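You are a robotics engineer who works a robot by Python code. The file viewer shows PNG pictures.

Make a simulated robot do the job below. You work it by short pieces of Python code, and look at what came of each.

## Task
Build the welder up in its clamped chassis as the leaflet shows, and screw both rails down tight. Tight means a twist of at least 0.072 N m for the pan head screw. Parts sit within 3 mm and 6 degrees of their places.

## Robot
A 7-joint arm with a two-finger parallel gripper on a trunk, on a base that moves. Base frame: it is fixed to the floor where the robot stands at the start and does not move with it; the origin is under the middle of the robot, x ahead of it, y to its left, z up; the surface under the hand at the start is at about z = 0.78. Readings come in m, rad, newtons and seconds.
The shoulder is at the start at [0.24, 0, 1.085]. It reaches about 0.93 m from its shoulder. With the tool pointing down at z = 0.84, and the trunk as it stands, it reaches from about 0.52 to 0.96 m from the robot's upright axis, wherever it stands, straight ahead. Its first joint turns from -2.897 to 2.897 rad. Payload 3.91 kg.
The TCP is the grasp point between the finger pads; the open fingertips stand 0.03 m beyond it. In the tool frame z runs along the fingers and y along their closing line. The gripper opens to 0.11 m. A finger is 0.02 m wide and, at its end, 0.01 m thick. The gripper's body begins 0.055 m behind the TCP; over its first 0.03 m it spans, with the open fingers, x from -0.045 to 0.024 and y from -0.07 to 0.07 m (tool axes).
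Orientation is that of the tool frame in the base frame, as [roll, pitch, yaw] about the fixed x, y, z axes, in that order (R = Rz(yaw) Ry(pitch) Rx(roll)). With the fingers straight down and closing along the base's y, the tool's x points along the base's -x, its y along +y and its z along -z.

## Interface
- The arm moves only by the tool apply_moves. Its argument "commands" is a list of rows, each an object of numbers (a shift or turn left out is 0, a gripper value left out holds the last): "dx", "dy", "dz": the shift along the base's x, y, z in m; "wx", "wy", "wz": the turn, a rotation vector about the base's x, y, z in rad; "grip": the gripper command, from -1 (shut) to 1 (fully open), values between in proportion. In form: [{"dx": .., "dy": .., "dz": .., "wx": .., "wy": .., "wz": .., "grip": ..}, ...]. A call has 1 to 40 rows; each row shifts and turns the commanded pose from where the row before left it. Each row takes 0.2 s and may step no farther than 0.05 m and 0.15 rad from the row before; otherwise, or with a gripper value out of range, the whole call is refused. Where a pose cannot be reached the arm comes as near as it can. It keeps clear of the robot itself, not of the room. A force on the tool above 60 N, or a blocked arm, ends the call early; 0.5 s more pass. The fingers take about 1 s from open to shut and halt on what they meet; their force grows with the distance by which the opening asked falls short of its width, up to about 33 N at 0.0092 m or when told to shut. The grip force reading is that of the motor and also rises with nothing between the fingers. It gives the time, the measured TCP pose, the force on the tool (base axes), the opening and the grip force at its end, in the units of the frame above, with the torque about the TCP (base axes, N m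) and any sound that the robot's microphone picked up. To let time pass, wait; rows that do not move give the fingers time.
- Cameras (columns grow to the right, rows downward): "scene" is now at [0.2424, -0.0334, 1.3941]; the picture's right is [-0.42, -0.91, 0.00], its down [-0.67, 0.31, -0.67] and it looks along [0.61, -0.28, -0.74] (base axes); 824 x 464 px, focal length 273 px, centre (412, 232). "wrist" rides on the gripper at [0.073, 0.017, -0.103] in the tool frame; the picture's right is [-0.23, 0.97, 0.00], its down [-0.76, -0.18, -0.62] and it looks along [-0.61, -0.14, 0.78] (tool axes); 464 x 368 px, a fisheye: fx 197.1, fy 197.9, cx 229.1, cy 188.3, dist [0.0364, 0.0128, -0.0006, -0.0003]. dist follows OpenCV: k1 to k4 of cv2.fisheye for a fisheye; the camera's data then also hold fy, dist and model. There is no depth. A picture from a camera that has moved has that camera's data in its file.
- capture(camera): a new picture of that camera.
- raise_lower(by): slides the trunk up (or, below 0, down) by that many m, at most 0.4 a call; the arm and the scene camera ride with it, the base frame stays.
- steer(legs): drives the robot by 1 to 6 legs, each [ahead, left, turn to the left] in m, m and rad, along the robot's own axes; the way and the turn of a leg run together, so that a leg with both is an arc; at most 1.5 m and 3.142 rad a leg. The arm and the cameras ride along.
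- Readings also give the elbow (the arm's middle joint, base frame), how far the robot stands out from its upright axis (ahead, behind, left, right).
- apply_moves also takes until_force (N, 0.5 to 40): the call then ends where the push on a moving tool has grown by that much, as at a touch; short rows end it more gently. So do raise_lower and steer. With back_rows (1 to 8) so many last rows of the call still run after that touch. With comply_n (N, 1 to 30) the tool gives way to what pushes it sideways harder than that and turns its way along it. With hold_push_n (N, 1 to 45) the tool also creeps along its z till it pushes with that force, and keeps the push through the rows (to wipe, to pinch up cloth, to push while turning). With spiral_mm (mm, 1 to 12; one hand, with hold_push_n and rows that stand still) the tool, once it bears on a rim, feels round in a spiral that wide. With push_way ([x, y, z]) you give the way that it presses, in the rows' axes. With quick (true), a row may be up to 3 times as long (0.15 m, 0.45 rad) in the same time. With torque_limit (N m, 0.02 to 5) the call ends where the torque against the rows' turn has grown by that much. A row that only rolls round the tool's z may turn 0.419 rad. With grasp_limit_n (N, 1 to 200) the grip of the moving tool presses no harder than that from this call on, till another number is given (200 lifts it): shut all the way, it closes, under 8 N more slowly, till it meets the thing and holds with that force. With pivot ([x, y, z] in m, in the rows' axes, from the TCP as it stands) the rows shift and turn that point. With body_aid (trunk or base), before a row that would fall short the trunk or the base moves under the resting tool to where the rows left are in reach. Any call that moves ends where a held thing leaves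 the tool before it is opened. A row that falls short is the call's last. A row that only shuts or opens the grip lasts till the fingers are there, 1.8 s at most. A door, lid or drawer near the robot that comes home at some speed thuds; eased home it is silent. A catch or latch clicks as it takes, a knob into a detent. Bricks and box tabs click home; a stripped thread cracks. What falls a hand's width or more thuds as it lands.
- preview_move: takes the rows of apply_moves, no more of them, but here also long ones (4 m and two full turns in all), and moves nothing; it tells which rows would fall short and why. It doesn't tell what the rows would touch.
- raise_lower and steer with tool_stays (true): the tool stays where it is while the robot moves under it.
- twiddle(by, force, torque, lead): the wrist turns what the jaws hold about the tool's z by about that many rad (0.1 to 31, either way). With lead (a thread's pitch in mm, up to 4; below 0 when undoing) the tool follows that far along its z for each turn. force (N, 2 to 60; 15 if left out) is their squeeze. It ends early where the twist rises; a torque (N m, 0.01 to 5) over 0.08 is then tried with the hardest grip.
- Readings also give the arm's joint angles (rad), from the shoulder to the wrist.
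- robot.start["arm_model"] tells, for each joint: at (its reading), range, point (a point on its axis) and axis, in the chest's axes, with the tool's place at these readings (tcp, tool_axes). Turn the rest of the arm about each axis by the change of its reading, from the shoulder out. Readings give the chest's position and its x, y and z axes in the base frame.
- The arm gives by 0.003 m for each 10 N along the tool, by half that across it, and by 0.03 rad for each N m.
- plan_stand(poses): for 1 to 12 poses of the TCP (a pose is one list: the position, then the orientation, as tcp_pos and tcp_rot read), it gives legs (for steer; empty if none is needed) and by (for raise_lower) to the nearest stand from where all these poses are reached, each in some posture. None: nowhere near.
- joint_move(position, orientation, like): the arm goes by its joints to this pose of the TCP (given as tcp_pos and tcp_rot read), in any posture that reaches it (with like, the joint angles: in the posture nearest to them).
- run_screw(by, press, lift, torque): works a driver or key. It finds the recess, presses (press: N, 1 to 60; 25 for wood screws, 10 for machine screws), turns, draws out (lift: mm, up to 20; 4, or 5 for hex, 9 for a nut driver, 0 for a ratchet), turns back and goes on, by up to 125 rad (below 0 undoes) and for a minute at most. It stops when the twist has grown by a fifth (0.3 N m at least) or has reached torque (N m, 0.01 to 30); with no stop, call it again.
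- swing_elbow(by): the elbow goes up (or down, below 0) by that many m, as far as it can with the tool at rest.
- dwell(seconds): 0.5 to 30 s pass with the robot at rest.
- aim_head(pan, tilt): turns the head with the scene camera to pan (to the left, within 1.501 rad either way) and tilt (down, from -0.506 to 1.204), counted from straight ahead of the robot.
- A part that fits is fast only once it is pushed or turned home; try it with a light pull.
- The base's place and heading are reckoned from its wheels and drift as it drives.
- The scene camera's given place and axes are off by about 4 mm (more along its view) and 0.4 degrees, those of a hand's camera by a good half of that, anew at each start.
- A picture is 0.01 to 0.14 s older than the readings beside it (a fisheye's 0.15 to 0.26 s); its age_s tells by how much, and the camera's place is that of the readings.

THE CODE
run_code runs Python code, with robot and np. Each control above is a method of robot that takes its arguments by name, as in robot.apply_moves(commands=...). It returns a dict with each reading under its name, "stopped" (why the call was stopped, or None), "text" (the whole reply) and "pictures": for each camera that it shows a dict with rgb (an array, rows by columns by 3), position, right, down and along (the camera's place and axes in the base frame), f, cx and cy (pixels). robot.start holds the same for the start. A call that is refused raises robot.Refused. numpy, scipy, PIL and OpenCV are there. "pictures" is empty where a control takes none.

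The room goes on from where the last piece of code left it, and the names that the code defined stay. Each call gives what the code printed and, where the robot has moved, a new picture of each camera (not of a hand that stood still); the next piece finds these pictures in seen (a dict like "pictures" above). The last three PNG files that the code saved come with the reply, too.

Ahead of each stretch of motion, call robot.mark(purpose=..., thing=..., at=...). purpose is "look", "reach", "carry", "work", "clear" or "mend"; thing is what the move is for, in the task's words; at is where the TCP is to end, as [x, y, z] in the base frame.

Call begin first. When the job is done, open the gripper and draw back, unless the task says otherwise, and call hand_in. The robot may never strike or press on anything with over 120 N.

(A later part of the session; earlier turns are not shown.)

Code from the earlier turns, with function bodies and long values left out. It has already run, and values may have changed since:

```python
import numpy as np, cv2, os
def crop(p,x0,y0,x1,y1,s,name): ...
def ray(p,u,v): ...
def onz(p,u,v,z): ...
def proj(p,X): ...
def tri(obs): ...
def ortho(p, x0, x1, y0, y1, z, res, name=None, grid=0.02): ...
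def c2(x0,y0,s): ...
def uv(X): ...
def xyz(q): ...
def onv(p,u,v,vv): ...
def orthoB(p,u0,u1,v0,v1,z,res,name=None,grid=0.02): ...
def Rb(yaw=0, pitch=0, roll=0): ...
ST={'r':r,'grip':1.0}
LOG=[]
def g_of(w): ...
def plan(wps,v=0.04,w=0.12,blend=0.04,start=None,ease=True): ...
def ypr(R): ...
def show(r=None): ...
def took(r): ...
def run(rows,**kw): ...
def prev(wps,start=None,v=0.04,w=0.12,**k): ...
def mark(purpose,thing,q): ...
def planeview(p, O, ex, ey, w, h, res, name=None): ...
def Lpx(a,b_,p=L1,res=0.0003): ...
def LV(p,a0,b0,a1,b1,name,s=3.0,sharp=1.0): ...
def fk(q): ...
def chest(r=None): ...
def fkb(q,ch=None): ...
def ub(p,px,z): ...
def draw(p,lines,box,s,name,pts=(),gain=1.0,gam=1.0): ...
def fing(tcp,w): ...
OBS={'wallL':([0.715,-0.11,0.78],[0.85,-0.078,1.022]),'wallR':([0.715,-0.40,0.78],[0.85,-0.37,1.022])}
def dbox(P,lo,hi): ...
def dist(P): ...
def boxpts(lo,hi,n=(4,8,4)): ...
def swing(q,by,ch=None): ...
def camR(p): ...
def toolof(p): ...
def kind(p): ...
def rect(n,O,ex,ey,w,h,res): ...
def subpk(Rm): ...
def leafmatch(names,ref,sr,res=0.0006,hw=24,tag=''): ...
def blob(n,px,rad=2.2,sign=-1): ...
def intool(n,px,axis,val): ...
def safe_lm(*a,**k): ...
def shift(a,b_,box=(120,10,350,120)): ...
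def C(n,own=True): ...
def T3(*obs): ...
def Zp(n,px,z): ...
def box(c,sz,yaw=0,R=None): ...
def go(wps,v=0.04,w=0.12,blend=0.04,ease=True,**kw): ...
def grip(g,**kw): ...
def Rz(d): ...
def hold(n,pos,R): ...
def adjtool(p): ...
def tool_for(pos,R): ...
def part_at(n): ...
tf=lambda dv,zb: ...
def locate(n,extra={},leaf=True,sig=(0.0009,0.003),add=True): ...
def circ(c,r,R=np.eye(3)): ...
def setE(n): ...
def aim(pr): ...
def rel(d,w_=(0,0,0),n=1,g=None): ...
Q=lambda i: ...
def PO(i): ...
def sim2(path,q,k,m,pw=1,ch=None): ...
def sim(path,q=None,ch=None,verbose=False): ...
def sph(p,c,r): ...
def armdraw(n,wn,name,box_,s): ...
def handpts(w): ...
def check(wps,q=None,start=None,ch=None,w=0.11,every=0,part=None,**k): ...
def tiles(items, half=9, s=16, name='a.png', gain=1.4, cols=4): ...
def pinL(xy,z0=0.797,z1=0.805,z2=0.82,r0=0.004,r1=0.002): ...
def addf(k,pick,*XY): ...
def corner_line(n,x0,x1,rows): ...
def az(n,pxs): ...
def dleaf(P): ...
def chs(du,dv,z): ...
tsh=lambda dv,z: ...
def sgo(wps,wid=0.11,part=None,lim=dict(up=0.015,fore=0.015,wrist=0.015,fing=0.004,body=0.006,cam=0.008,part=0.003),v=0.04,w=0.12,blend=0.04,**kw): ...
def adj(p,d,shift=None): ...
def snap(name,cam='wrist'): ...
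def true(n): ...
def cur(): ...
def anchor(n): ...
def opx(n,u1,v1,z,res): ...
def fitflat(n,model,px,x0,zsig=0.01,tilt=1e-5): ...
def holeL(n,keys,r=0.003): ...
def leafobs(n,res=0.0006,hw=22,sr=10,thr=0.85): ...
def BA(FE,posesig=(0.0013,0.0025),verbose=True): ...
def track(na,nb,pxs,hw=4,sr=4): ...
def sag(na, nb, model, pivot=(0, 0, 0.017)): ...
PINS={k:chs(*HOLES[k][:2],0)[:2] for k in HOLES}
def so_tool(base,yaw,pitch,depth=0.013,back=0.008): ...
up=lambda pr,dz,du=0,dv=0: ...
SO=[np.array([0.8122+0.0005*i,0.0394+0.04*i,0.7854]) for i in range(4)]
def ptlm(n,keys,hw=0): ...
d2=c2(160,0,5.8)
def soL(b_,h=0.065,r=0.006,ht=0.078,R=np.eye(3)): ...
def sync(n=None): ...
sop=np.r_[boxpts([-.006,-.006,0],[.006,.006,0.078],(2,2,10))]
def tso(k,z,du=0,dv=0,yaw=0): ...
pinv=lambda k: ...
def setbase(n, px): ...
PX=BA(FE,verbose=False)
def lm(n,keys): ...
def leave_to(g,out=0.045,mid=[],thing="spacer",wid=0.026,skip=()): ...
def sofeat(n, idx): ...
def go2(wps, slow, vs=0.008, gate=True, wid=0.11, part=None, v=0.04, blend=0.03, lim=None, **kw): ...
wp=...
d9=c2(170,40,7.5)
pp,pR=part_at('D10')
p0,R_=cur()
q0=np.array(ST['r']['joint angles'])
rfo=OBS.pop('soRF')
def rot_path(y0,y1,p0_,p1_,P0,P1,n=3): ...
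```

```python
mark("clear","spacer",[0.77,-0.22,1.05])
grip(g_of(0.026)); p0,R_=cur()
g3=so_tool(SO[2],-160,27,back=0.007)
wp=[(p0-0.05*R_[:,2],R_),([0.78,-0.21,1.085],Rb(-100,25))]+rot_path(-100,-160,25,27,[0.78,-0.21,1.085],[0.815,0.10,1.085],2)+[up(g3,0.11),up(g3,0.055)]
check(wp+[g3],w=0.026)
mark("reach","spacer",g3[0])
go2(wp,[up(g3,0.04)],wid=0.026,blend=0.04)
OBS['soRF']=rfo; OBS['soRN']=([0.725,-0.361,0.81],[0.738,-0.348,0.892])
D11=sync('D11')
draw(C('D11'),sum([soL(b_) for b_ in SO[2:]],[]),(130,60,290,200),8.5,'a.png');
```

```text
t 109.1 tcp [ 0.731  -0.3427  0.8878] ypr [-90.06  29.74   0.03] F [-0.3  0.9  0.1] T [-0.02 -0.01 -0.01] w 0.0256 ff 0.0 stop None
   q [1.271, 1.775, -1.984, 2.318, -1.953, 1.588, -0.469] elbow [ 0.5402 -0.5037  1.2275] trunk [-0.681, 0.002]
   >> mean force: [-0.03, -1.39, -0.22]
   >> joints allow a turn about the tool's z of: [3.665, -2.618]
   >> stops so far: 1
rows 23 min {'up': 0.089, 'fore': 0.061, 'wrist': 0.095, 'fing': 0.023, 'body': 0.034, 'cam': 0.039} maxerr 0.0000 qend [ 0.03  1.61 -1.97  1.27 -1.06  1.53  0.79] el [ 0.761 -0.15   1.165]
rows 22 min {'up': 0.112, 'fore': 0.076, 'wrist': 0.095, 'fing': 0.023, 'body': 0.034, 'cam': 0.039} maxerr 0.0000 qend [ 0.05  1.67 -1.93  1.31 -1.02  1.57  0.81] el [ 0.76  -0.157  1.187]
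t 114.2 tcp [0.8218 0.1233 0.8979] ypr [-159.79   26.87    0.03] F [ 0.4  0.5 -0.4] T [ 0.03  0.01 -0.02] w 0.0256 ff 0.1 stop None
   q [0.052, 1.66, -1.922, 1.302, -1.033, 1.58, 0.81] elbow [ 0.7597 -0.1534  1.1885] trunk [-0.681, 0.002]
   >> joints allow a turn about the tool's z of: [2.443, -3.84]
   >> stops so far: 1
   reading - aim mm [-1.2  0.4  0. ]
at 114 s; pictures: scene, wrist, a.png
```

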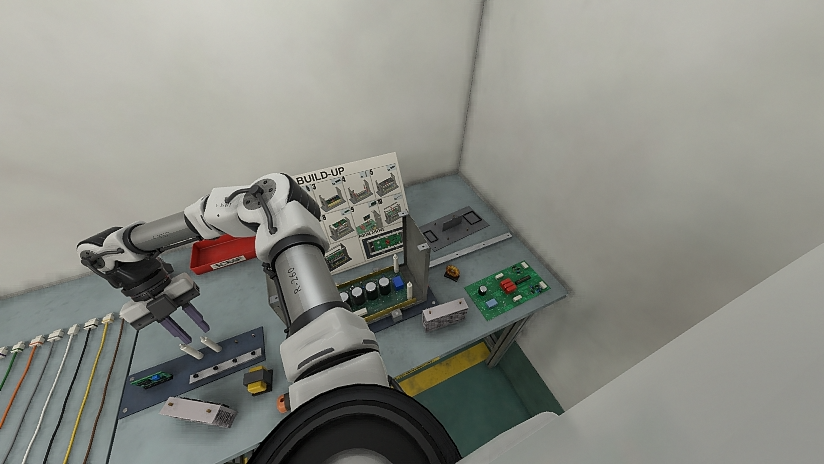

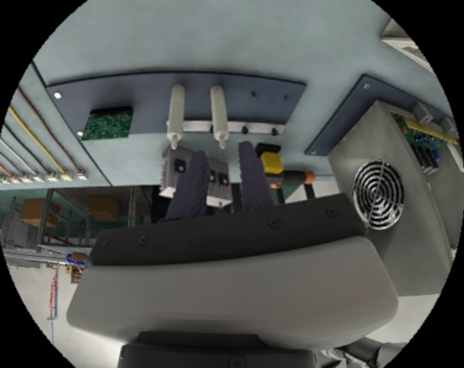

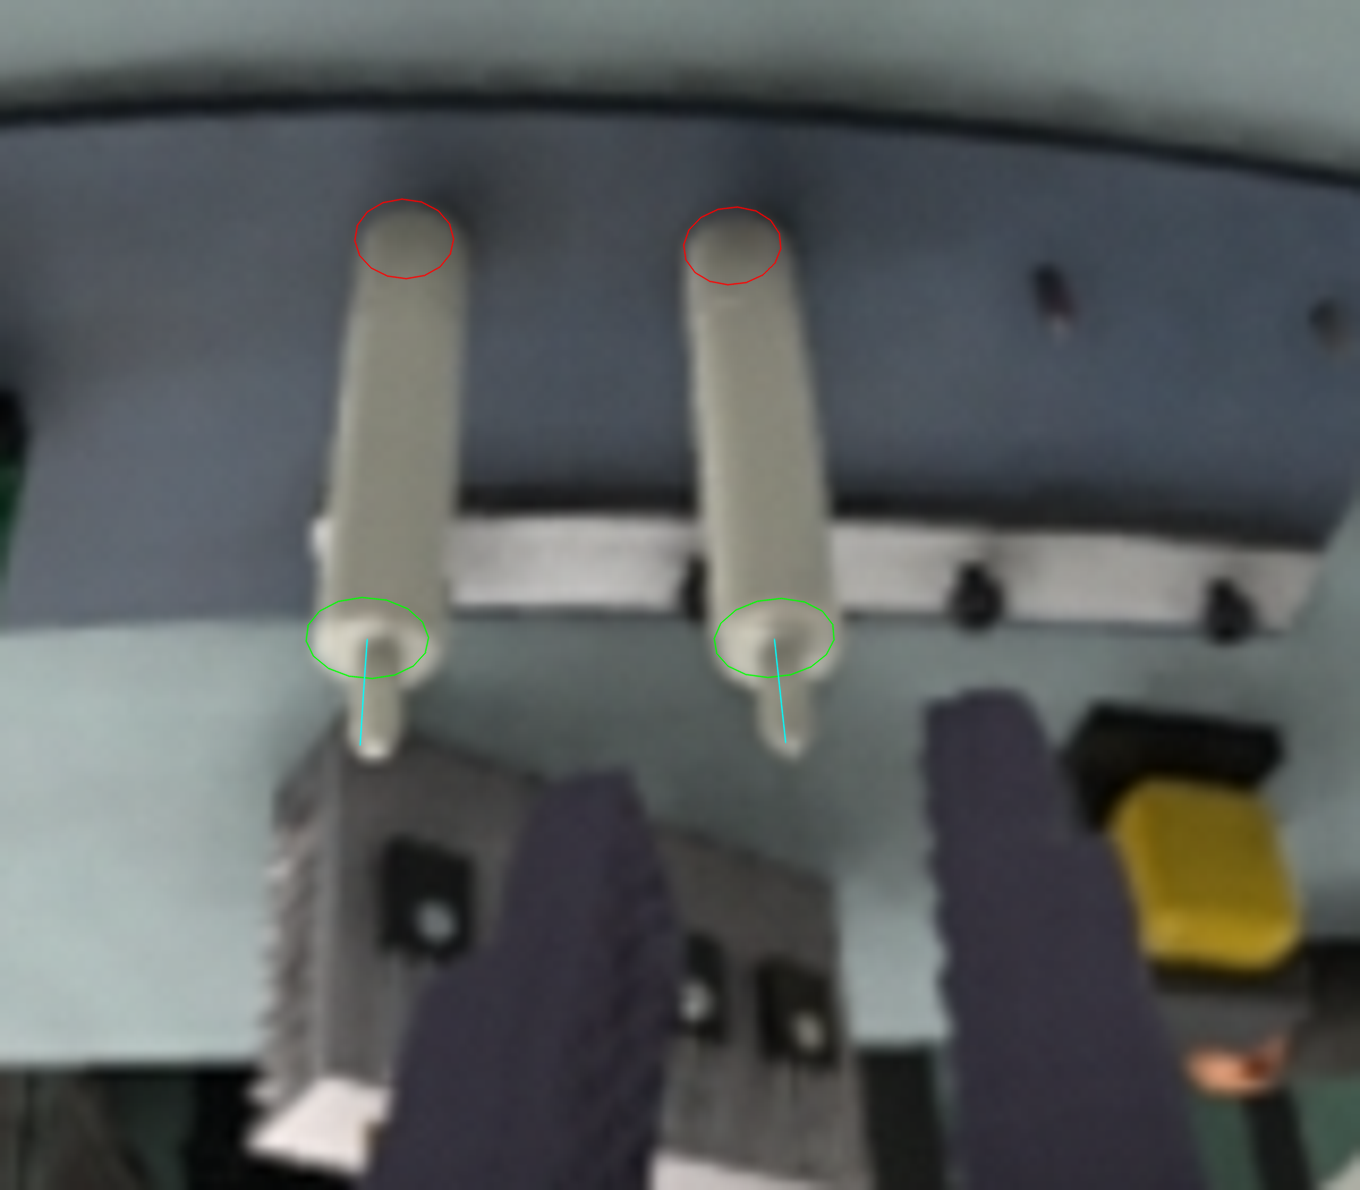

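```python
e1=c2(130,60,8.5); PX['so3b']=SO[2].copy(); PX['so4b']=SO[3].copy()
locate('D11',{'jigLN':blob('D11',proj(C('D11'),xyz(PX['jigLN'])),3,1)[1:],'so4':e1(378,648),'so4t':e1(373,743),'so3':e1(779,646),'so3t':e1(788,738),'so4b':e1(412,243),'so3b':e1(738,249)},sig=(0.0015,0.002),add=False)
anchor('D11')
mark("reach","spacer",g3[0])
go([g3],v=0.015)
grip(-1)
D12=sync('D12')
draw(C('D12'),sum([soL(b_) for b_ in SO[2:]],[]),(130,70,290,210),8.5,'a.png',gain=1.3);
```

```text
D11 leaf 0 rms 0.00 {'jigLN': [0.73, -5.32], 'so4': [-0.1, -0.28], 'so4t': [-0.2, -0.21], 'so3': [0.2, -0.08], 'so3t': [0.01, 0.66], 'so4b': [-0.04, 0.44], 'so3b': [0.01, 0.61]}
   tool [0.8245 0.124  0.8981] [-159.78   27.08    0.11] corr mm [-0.   0.8 -1. ] deg [-0.01  0.01  0.01] ('true-aim mm', array([1.5, 1. , 0.2]), array([-0.12,  0.04,  0.27]))
t 115.6 tcp [0.823  0.1222 0.8565] ypr [-160.3    27.04    0.15] F [-0.7  0.   0.8] T [-0.04 -0.01 -0.01] w 0.0256 ff 0.1 stop None
   q [0.038, 1.599, -1.957, 1.272, -1.068, 1.532, 0.799] elbow [ 0.7612 -0.1528  1.1631] trunk [-0.681, 0.002]
   >> joints allow a turn about the tool's z of: [2.443, -3.84]
   >> stops so far: 1
   reading - aim mm [-0.1 -0.8 -1.4] deg [-0.14 -0.   -0.23]
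t 116.9 tcp [0.823  0.1223 0.8565] ypr [-160.3    26.99    0.03] F [0.3 0.5 0.6] T [ 0.    0.   -0.02] w 0.0115 ff 19.6 stop None
   q [0.038, 1.599, -1.957, 1.272, -1.07, 1.531, 0.799] elbow [ 0.7612 -0.1528  1.1631] trunk [-0.681, 0.002]
   >> mean force: [0.19, -0.22, 0.11]
   >> joints allow a turn about the tool's z of: [2.443, -3.84]
   >> stops so far: 1
at 117 s; pictures: scene, wrist, a.png
```

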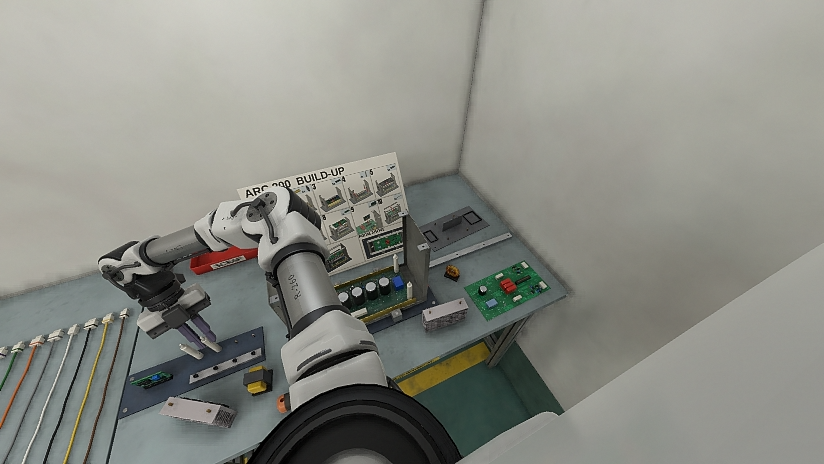

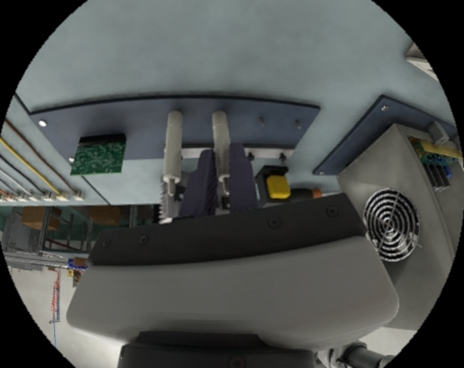

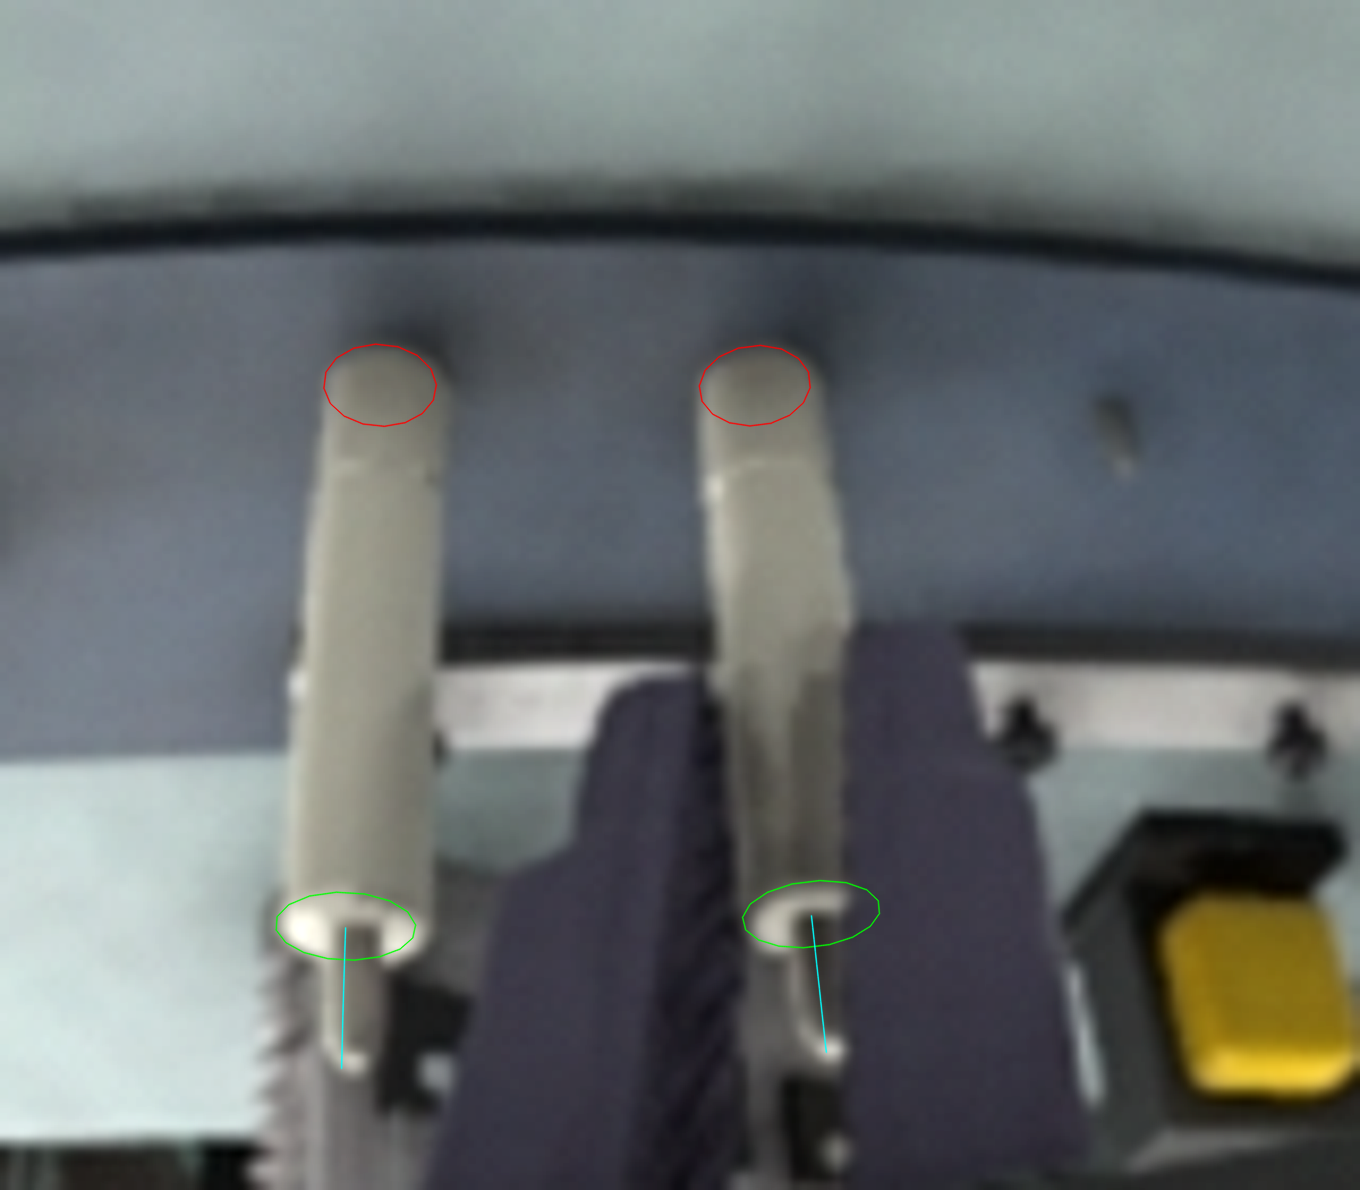

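```python
e2=c2(130,70,8.5)
locate('D12',{'so4':e2(354,929),'so4t':e2(351,1055),'so3':e2(815,920),'so3t':e2(826,1042),'so4b':e2(387,387),'so3b':e2(760,385)},leaf=False,sig=(0.0015,0.002),add=False)
print(hold('D12',SO[2],np.eye(3))[0]); anchor('D12')
p0,R_=ST['cmd']; Rl=tso('LF',0.9,yaw=-110)[1]
def spin(P0,P1,a0,a1,n=3): return [(np.array(P0)+(np.array(P1)-P0)*t,Rz(a0+(a1-a0)*t)@R_) for t in np.linspace(0,1,n+1)[1:]]
wp=[(p0+[0,0,0.05],R_),([0.815,0.09,1.125],Rz(-10)@R_)]+spin([0.815,0.09,1.125],[0.81,-0.19,1.125],-10,-105,2)+[tso('LF',0.93,0,-0.035,-110),tso('LF',0.865,0,-0.008,-110),tso('LF',0.853,yaw=-110)]
mark("carry","spacer",tso('LF',0.8136,yaw=-110)[0])
go2(wp,[tso('LF',0.837,yaw=-110)],vs=0.006,wid=0.012,part=sop,blend=0.025)
D13=sync('D13'); locate('D13',sig=(0.0013,0.002),add=False); pp,pR=part_at('D13'); print(pp,PINS['LF'])
draw(C('D13'),soL(pp,R=pR)+pinv('LN')+pinv('LF'),(100,0,340,210),6,'a.png',gain=1.6,pts=[PX[k] for k in('tipLN','tipLF','boltLF','boltLN','jigLN')]+[chs(0,0.0545,0.8573),chs(0,0.018,0.8573)]);
```

```text
D12 leaf 0 rms 0.00 {'so4': [-0.07, -0.19], 'so4t': [-0.11, -0.04], 'so3': [0.19, -0.56], 'so3t': [0.1, 0.31], 'so4b': [-0.1, 0.07], 'so3b': [-0.01, 0.37]}
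   tool [0.8236 0.1234 0.8572] [-160.53   26.96    0.07] corr mm [-0.8  0.5 -0.9] deg [ 0.    0.04 -0.09] ('true-aim mm', array([ 0.6,  0.4, -0.6]), array([-0.05, -0.06, -0.5 ]))
[0.0226 0.0002 0.0691]
rows 28 min {'up': 0.096, 'fore': 0.061, 'wrist': 0.095, 'fing': 0.006, 'body': 0.039, 'cam': 0.047, 'part': 0.01} maxerr 0.0000 qend [ 1.18  1.62 -1.8   2.03 -1.27  1.    2.31] el [ 0.574 -0.493  1.176]
t 123.5 tcp [ 0.8265 -0.1562  0.9089] ypr [89.75 26.93  0.21] F [-1.1  0.2 -0.1] T [-0.02  0.03  0.01] w 0.0115 ff 19.9 stop None
   q [1.15, 1.726, -1.861, 2.028, -1.173, 0.911, 2.253] elbow [ 0.5817 -0.4903  1.2101] trunk [-0.681, 0.002]
   >> joints allow a turn about the tool's z of: [1.222, -5.236]
   >> stops so far: 1
   reading - aim mm [-1.2 -0.7  0.1]
D13 leaf 26 rms 0.17 {}
   tool [ 0.8268 -0.1568  0.9131] [89.78 27.17  0.19] corr mm [-2.2 -1.4  2.8] deg [ 0.13 -0.06 -0.1 ] ('true-aim mm', array([-0.9, -1.3,  4.3]), array([0.21, 0.1 , 0.37]))
[ 0.8264 -0.1454  0.8413] [ 0.8275 -0.1443]
at 123 s; pictures: scene, wrist, a.png
```

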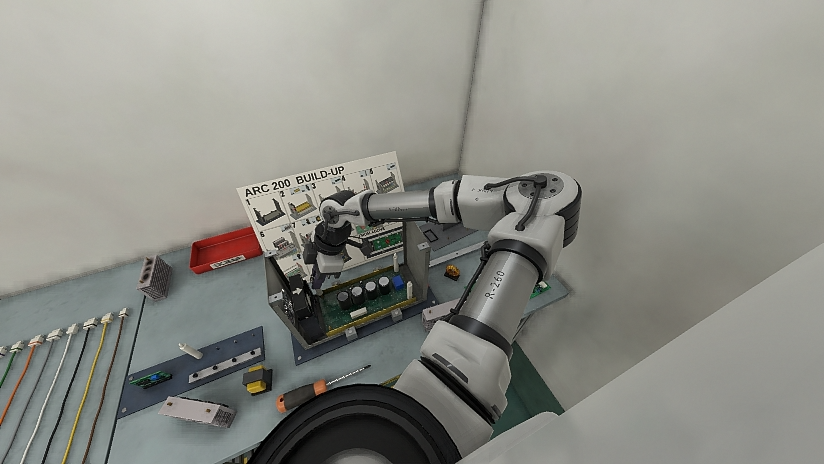

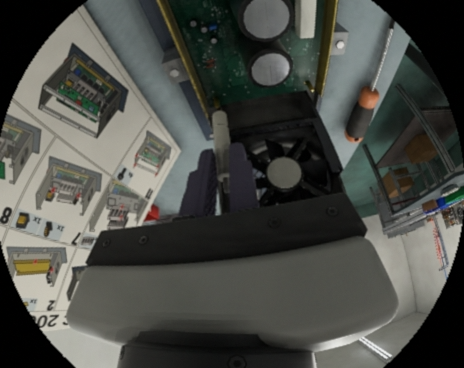

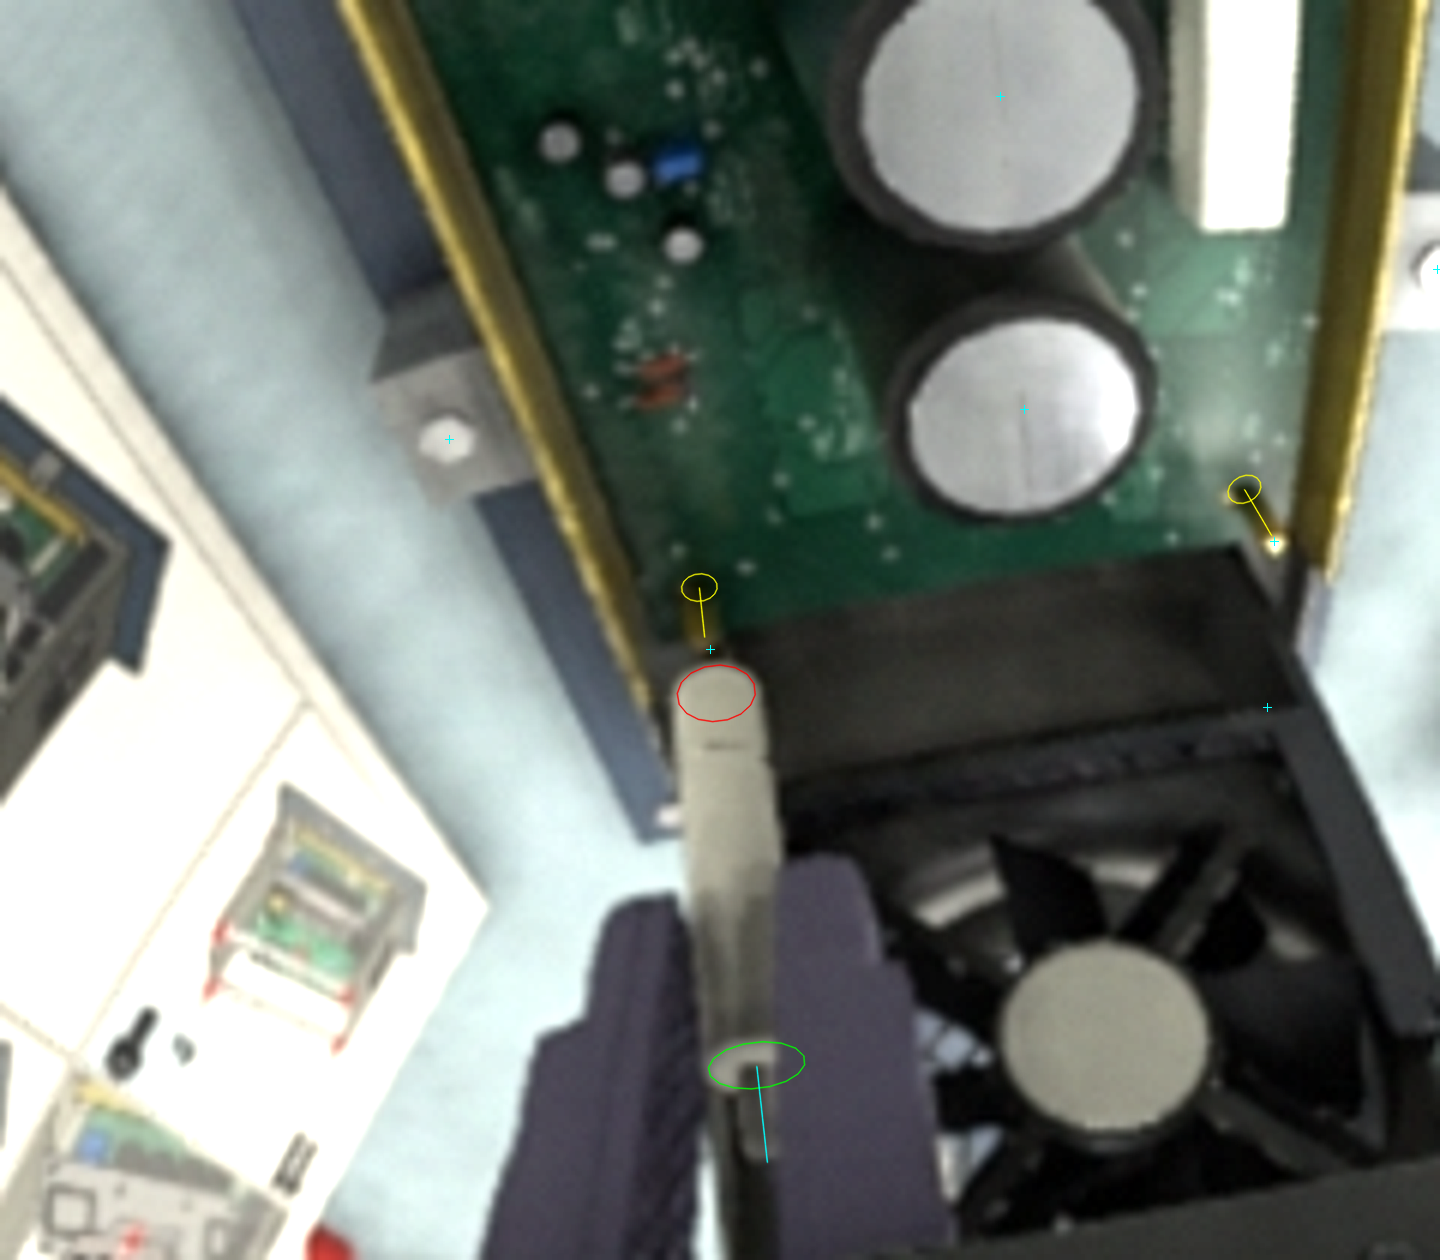

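```python
locate('D13',lm('D13',['boltLF','boltLN']),add=False)
print(part_at('D13')[0], ypr(part_at('D13')[1]))
print(PINS)
try:
    draw(C('D13'),soL(*part_at('D13'))+[np.array([[*PINS[k][:2],0.8136],[*PINS[k][:2],0.825]]) for k in ('LF','LN')],(100,0,340,180),6,'a.png')
except Exception as e: print('err',e)
```

```text
D13 leaf 26 rms 0.17 {'boltLF': [0.5, -0.18], 'boltLN': [-0.15, -0.02]}
   tool [ 0.8267 -0.1568  0.9124] [89.91 27.27 -0.1 ] corr mm [-2.4 -1.4  2.1] deg [ 0.22 -0.32 -0.1 ] ('true-aim mm', array([-1. , -1.3,  3.6]), array([ 0.3 , -0.16,  0.37]))
[ 0.8266 -0.1453  0.8406] [ 70.3691   0.3363 179.9555]
{'LN': array([ 0.7332, -0.144 ]), 'LF': array([ 0.8275, -0.1443]), 'RN': array([ 0.7314, -0.3546]), 'RF': array([ 0.8263, -0.3552])}
err setting an array element with a sequence. The requested array has an inhomogeneous shape after 1 dimensions. The detected shape was (3,) + inhomogeneous part.
at 123 s; pictures: none, as the robot has not moved
```

```python
pp,pR=part_at('D13')
draw(C('D13'),soL(pp,R=pR)+[np.array([[*PINS[k][:2],0.8136],[*PINS[k][:2],0.825]]) for k in ('LF','LN')],(100,0,340,180),6,'a.png')
anchor('D13')
w=[tso('LF',0.8315,yaw=-110),tso('LF',0.808,yaw=-110)]
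check(w,w=0.0115,v=0.003,blend=0.0005)
print(w[0][0],ypr(w[0][1]))
```

```text
rows 13 min {'up': 0.165, 'fore': 0.051, 'wrist': 0.084, 'fing': 0.006, 'body': 0.017, 'cam': 0.058} maxerr 0.0000 qend [ 1.13  1.69 -1.92  2.01 -1.23  0.87  2.26] el [ 0.586 -0.484  1.193]
[ 0.8277 -0.1555  0.9033] [89.4651 26.9629  0.0702]
at 123 s; pictures: a.png
```

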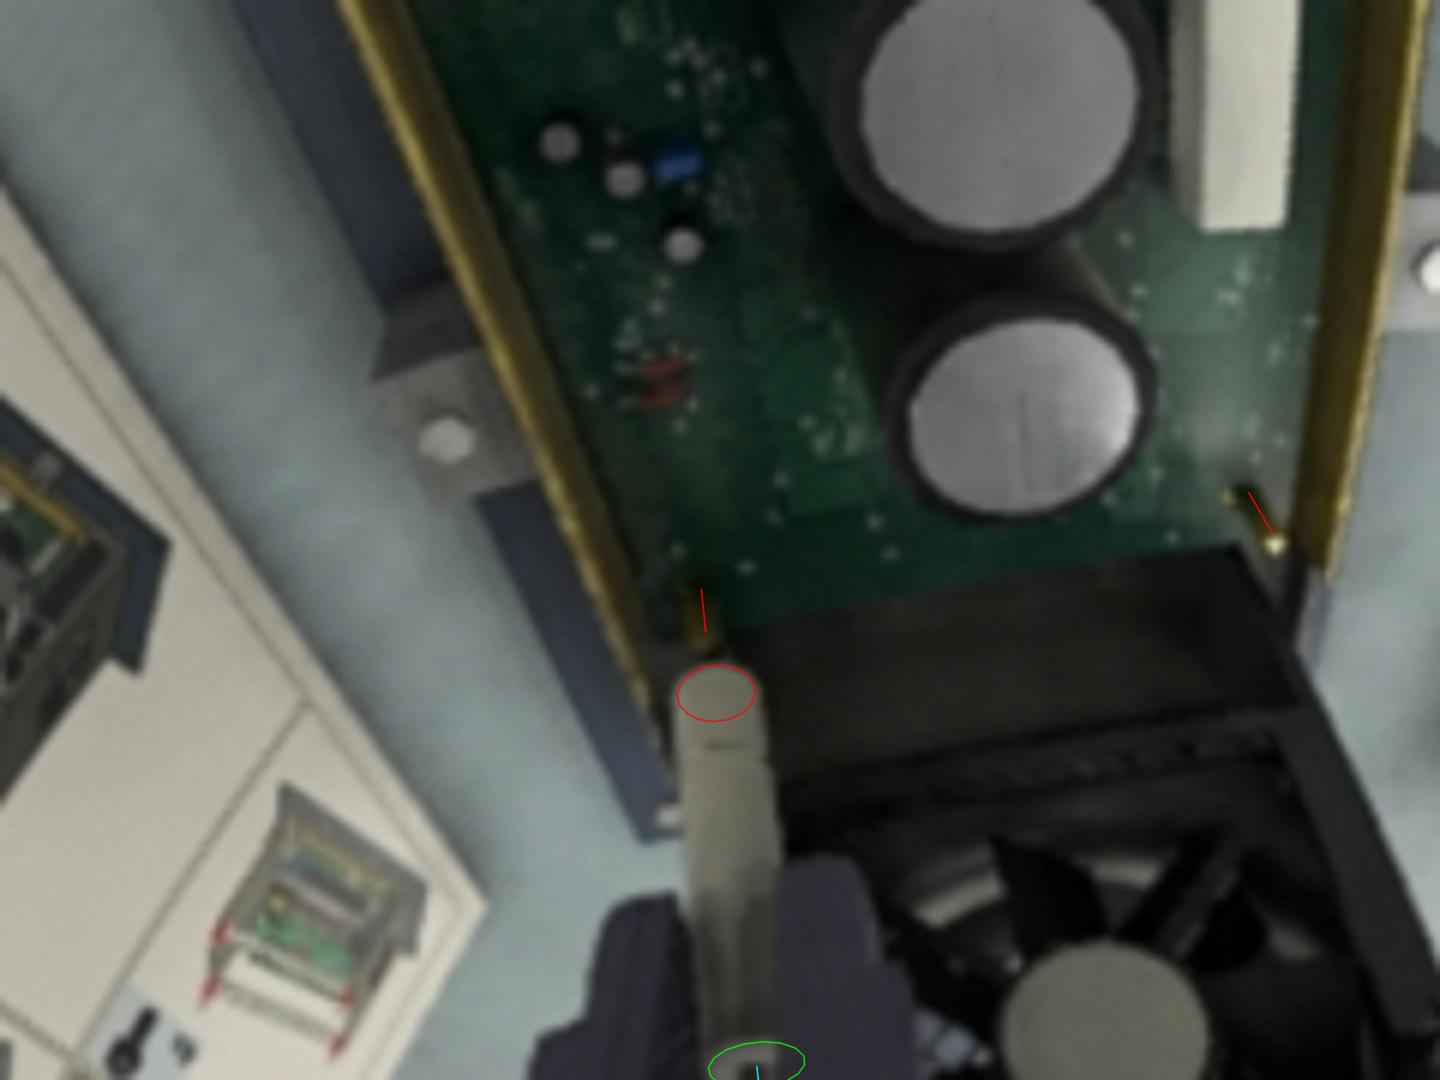

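```python
mark("carry","spacer",w[1][0])
r=go(w,v=0.003,blend=0.0005,ease=False,until_force=4.5)
print(r['text'][-400:])
ST['cmd']=None
sync('D14'); locate('D14',lm('D14',['boltLF','boltLN']),add=False); print(part_at('D14')[0])
```

```text
t 125.8 tcp [ 0.827  -0.1568  0.8876] ypr [89.23 26.47  0.32] F [-1.2 -3.5 -1.1] T [ 0.13 -0.06  0.03] w 0.0115 ff 19.5 stop stopped in row 9: the force on the tool changed by as much as was asked; the commanded pose now lies on the row's line, as far along as the tool got
   q [1.134, 1.709, -1.909, 2.018, -1.211, 0.878, 2.265] elbow [ 0.5862 -0.4849  1.2008] trunk [-0.678, 0.005]
   >> joints allow a turn about the tool's z of: [1.222, -5.236]
   >> heard: snap
   >> stops so far: 1
   >> stopped in row 9: the force on the tool changed by as much as was asked; the commanded pose now lies on the row's line, as far along as the tool got
 [0.1357, -0.1971, -0.107]
stands out: [0.725, 0.34, 0.34, 0.386]
chest position: [0.2764, -0.2125, 1.1627]
chest axes: [[0.9941, -0.1081, 0.0], [0.1081, 0.9941, 0.0003], [0.0, -0.0003, 1.0]]
head pan, tilt: [-0.431, 0.834]
heard: snap
stops so far: 1
stopped in row 9: the force on the tool changed by as much as was asked; the commanded pose now lies on the row's line, as far along as the tool got
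D14 leaf 16 rms 0.19 {'boltLF': [4.06, -3.41], 'boltLN': [-0.52, -0.03]}
   tool [ 0.8275 -0.1569  0.8878] [89.15 26.65  0.03] corr mm [-1.9 -0.2 -1.1] deg [ 0.16 -0.26 -0.08] 
[ 0.8274 -0.1461  0.8159]
at 126 s; pictures: scene, wrist
```

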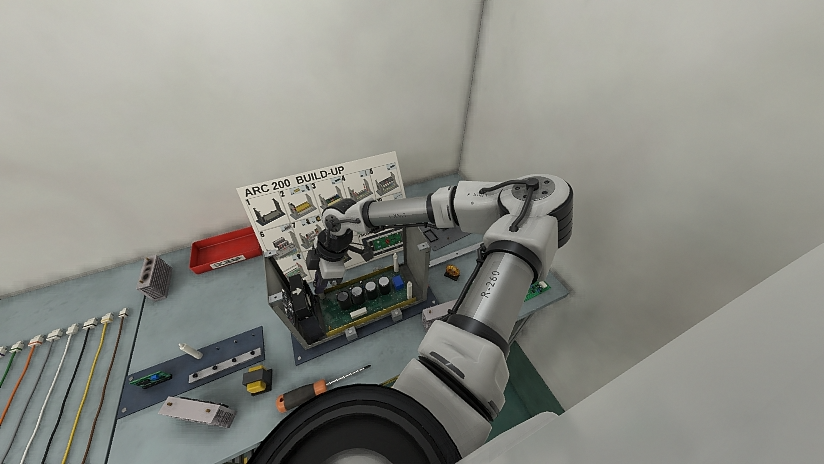

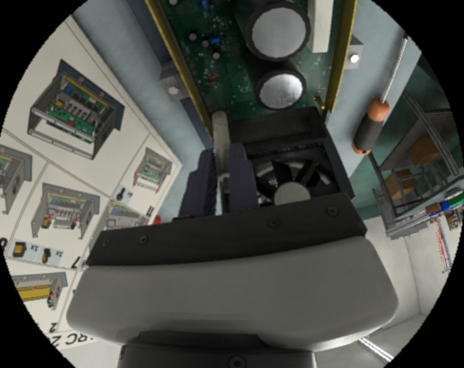

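```python
r=took(robot.dwell(seconds=0.5))
print([ (round(l['time'],1),np.round(l['force'],1).tolist()) for l in LOG[-14:] if 'force' in l] if 'force' in LOG[-1] else LOG[-1].keys())
pp,pR=part_at('D14')
draw(C('D14'),soL(np.array([*PINS['LF'],0.8136])),(150,60,330,200),7,'a.png',gain=1.6)
draw(C('D14'),[],(150,60,330,200),7,'b.png',gain=1.6)
```

```text
t 126.3 tcp [ 0.827  -0.1568  0.8876] ypr [89.23 26.47  0.32] F [-0.6 -4.1 -1.7] T [ 0.09 -0.09  0.02] w 0.0115 ff 19.2 stop None
   q [1.134, 1.71, -1.909, 2.018, -1.211, 0.878, 2.265] elbow [ 0.5862 -0.4849  1.2008] trunk [-0.678, 0.005]
   >> mean force: [-0.68, -3.19, -1.21]
   >> stops so far: 1
dict_keys(['stopped', 'text', 'time', 'tcp_pos', 'tcp_rot', 'contact_force', 'mean force', 'wrist_torque', 'grip_width', 'finger_force', 'joint angles', 'elbow', 'trunk travel left (down, up)', 'robot x, y, heading', 'stands out', 'chest position', 'chest axes', 'head pan, tilt', 'stops so far'])
at 126 s; pictures: scene, wrist, a.png, b.png
```

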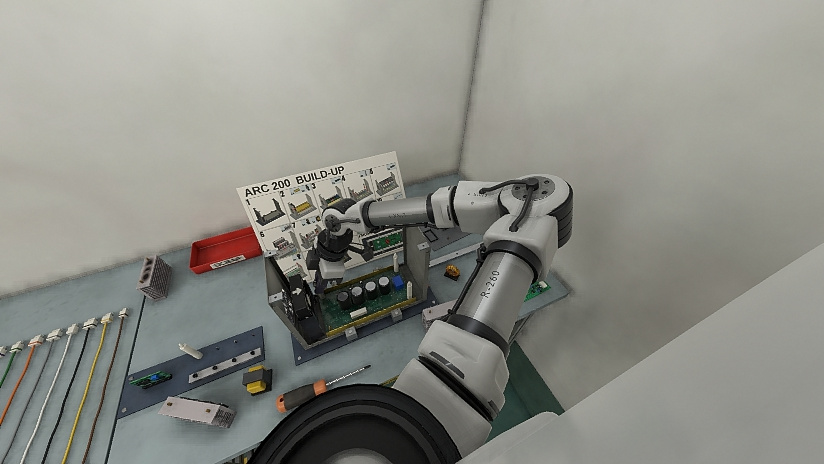

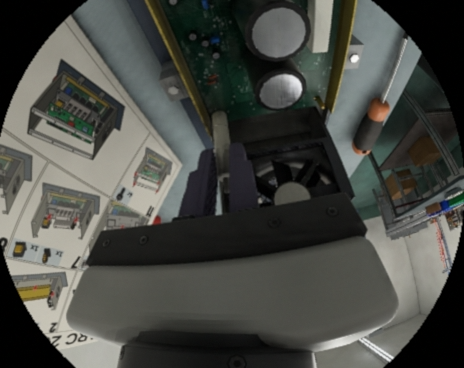

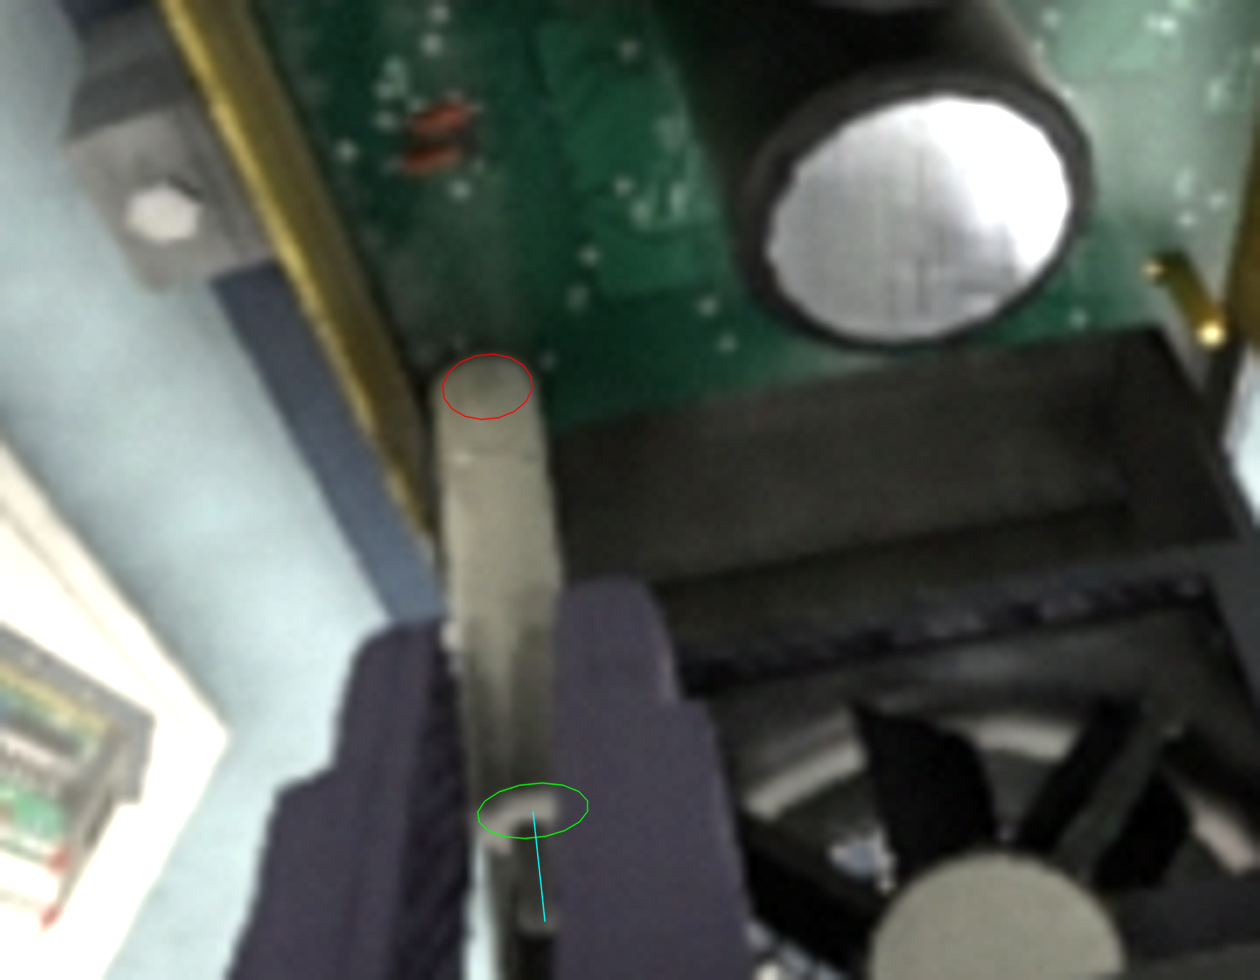

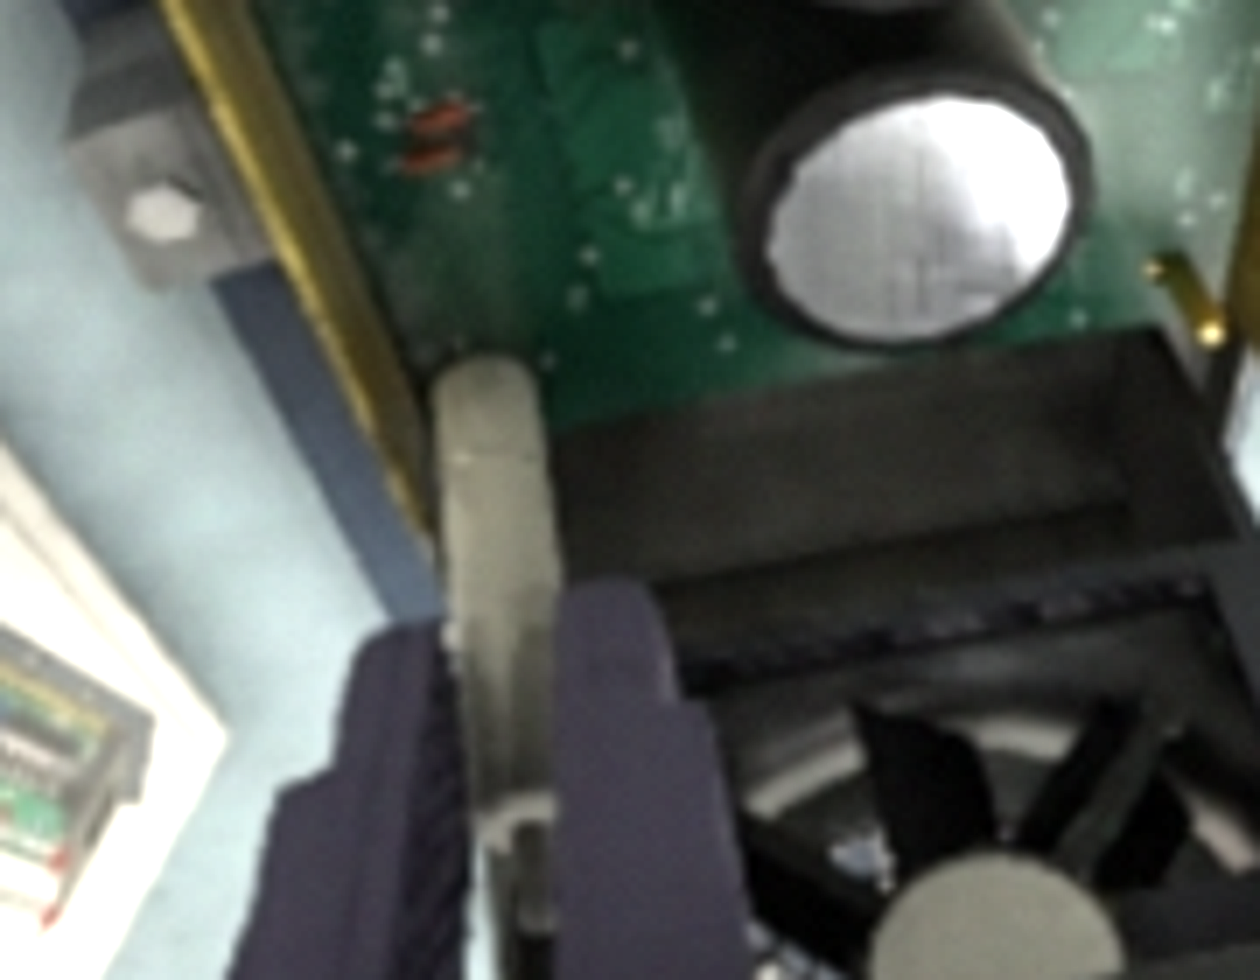

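```python
mark("work","spacer",true('D14')[0])
r=run(rel([0,0,0.004],n=4),until_force=3); ST['cmd']=None
print(SO)
```

```text
t 127.3 tcp [ 0.8271 -0.157   0.8876] ypr [89.12 26.47  0.38] F [-1.7 -3.5  0.1] T [ 0.07 -0.07  0.  ] w 0.0115 ff 19.8 stop stopped in row 3: the force on the tool changed by as much as was asked; the commanded pose now lies on the row's line, as far along as the tool got
   q [1.134, 1.709, -1.909, 2.016, -1.21, 0.878, 2.264] elbow [ 0.5841 -0.4846  1.2016] trunk [-0.678, 0.005]
   >> joints allow a turn about the tool's z of: [1.222, -5.236]
   >> stops so far: 1
   >> stopped in row 3: the force on the tool changed by as much as was asked; the commanded pose now lies on the row's line, as far along as the tool got
[array([0.8122, 0.0394, 0.7854]), array([0.8127, 0.0794, 0.7854]), array([0.8132, 0.1194, 0.7854]), array([0.8137, 0.1594, 0.7854])]
at 127 s; pictures: scene, wrist
```

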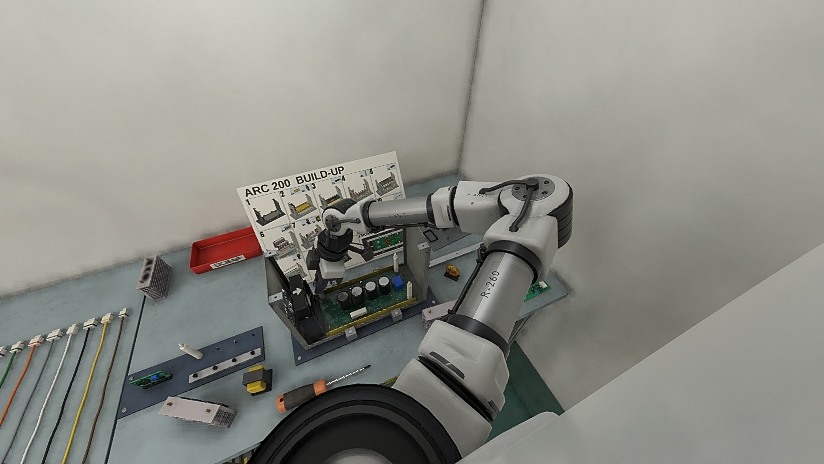

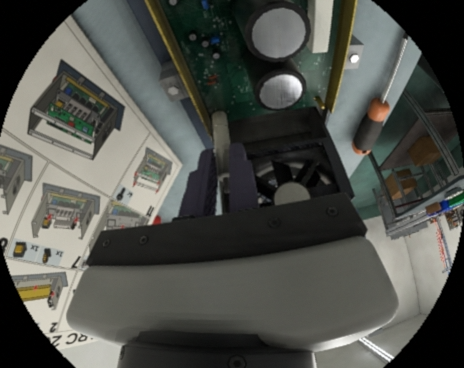

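```python
sync('D15'); locate('D15',lm('D15',['boltLN']),add=False); anchor('D15')
p0,R0_=ST['cmd']
g3=so_tool(SO[3],-160,27,back=0.007)
hov=(g3[0]+[0,0,0.045],g3[1])
P1=p0-0.035*R0_[:,2]
P2=np.array([0.80,-0.20,1.02]); P3=np.array([0.79,-0.17,1.10]); P4=np.array([0.79,0.02,1.10])
way=[(P1,R0_),(P2,Rb(-262,22)),(P3,Rb(-245,20))]+rot_path(-245,-195,20,24,P3,P4,2)+[(hov[0]+[0,-0.01,0.07],Rb(-165,27),g_of(0.034))]
slow=[(hov[0],hov[1],g_of(0.034))]
check(way+slow,w=0.03,every=2)
```

```text
D15 leaf 16 rms 0.20 {'boltLN': [-0.36, -0.09]}
   tool [ 0.8278 -0.1571  0.8878] [89.15 26.76  0.08] corr mm [-1.6 -0.1 -1.2] deg [ 0.18 -0.27 -0.06] 
0 [ 0.8277 -0.1641  0.9016] [ 1.16  1.72 -1.88  2.03 -1.18  0.9   2.25] el [ 0.577 -0.488  1.206] err 0.0000 {'fing': 0.011, 'body': 0.029}
2 [ 0.8147 -0.1855  0.9661] [ 1.24  1.81 -1.75  2.06 -1.07  1.03  2.16] el [ 0.551 -0.495  1.244] err 0.0000 {'fing': 0.034}
4 [ 0.7986 -0.1924  1.0348] [ 1.28  1.88 -1.58  2.07 -0.97  1.22  2.06] el [ 0.535 -0.493  1.273] err 0.0000 {}
6 [ 0.7916 -0.1683  1.0872] [ 1.21  1.89 -1.45  2.03 -0.91  1.4   1.95] el [ 0.558 -0.48   1.279] err 0.0000 {}
8 [ 0.79   -0.1207  1.1   ] [ 1.05  1.85 -1.4   1.98 -0.9   1.5   1.87] el [ 0.605 -0.456  1.267] err 0.0000 {}
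10 [ 0.79   -0.0701  1.1   ] [ 0.88  1.82 -1.41  1.92 -0.91  1.56  1.77] el [ 0.652 -0.419  1.256] err 0.0000 {}
12 [ 0.79   -0.0195  1.1   ] [ 0.7   1.8  -1.42  1.83 -0.91  1.63  1.65] el [ 0.693 -0.37   1.249] err 0.0000 {}
14 [0.7943 0.0349 1.0838] [ 0.5   1.77 -1.47  1.71 -0.94  1.69  1.49] el [ 0.727 -0.311  1.238] err 0.0000 {}
16 [0.807  0.0873 1.0357] [ 0.3   1.71 -1.57  1.55 -1.    1.71  1.29] el [ 0.752 -0.244  1.214] err 0.0000 {}
18 [0.8205 0.1416 0.9804] [ 0.09  1.65 -1.67  1.32 -1.07  1.74  1.04] el [ 0.761 -0.167  1.187] err 0.0000 {}
20 [0.8235 0.1608 0.9183] [-0.01  1.58 -1.76  1.21 -1.13  1.7   0.89] el [ 0.759 -0.132  1.16 ] err 0.0000 {}
21 [0.8235 0.163  0.9029] [-0.03  1.57 -1.78  1.19 -1.14  1.68  0.86] el [ 0.758 -0.126  1.154] err 0.0000 {}
rows 22 min {'up': 0.072, 'fore': 0.066, 'wrist': 0.085, 'fing': 0.011, 'body': 0.029, 'cam': 0.043} maxerr 0.0000 qend [-0.03  1.57 -1.78  1.19 -1.14  1.68  0.86] el [ 0.758 -0.126  1.154]
at 127 s; pictures: none, as the robot has not moved
```

```python
mark("clear","spacer",P1)
grip(g_of(0.026))
mark("reach","spacer",g3[0])
go2(way,slow,vs=0.012,wid=0.03)
OBS['soLF']=([0.8215,-0.1505,0.81],[0.8337,-0.138,0.892])
sync('D16')
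print([k for k in PX if not k.startswith('leaf')])
draw(C('D16'),soL(SO[3]),(130,0,370,180),6,'a.png',pts=[PX[k] for k in PX if k.startswith('so')])
```

```text
t 128.1 tcp [ 0.8272 -0.1563  0.8864] ypr [89.   26.59  0.26] F [ 0.3  0.4 -0.1] T [-0.01 -0.01 -0.02] w 0.0258 ff 0.1 stop None
   q [1.133, 1.709, -1.909, 2.016, -1.21, 0.876, 2.265] elbow [ 0.5834 -0.4835  1.2002] trunk [-0.678, 0.005]
   >> mean force: [-0.92, -2.14, 0.27]
   >> joints allow a turn about the tool's z of: [1.222, -5.236]
   >> stops so far: 1
rows 22 min {'up': 0.072, 'fore': 0.066, 'wrist': 0.085, 'fing': 0.011, 'body': 0.029, 'cam': 0.042} maxerr 0.0000 qend [-0.03  1.57 -1.78  1.19 -1.14  1.68  0.86] el [ 0.758 -0.126  1.154]
t 133.7 tcp [0.8221 0.1653 0.9018] ypr [-159.73   26.93    0.21] F [ 0.  -0.4 -0.4] T [ 0.04  0.01 -0.01] w 0.0339 ff 0.1 stop None
   q [-0.033, 1.548, -1.754, 1.182, -1.166, 1.702, 0.862] elbow [ 0.7576 -0.124   1.1497] trunk [-0.678, 0.005]
   >> joints allow a turn about the tool's z of: [2.443, -3.84]
   >> stops so far: 1
   reading - aim mm [-1.4  2.3 -1.1]
['tabLN', 'tabLF', 'tabRN', 'tabRF', 'jigRN', 'jigLN', 'drvtip', 'tipLN', 'baseLN', 'tipLF', 'baseLF', 'tipRN', 'baseRN', 'tipRF', 'baseRF', 'boltLF', 'boltLN', 'so1', 'so1t', 'so2', 'so2t', 'so3', 'so3t', 'boltRF', 'jigRF', 'cap2', 'cap3', 'so4', 'so4t', 'footRN', 'so3b', 'so4b']
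at 134 s; pictures: scene, wrist, a.png
```

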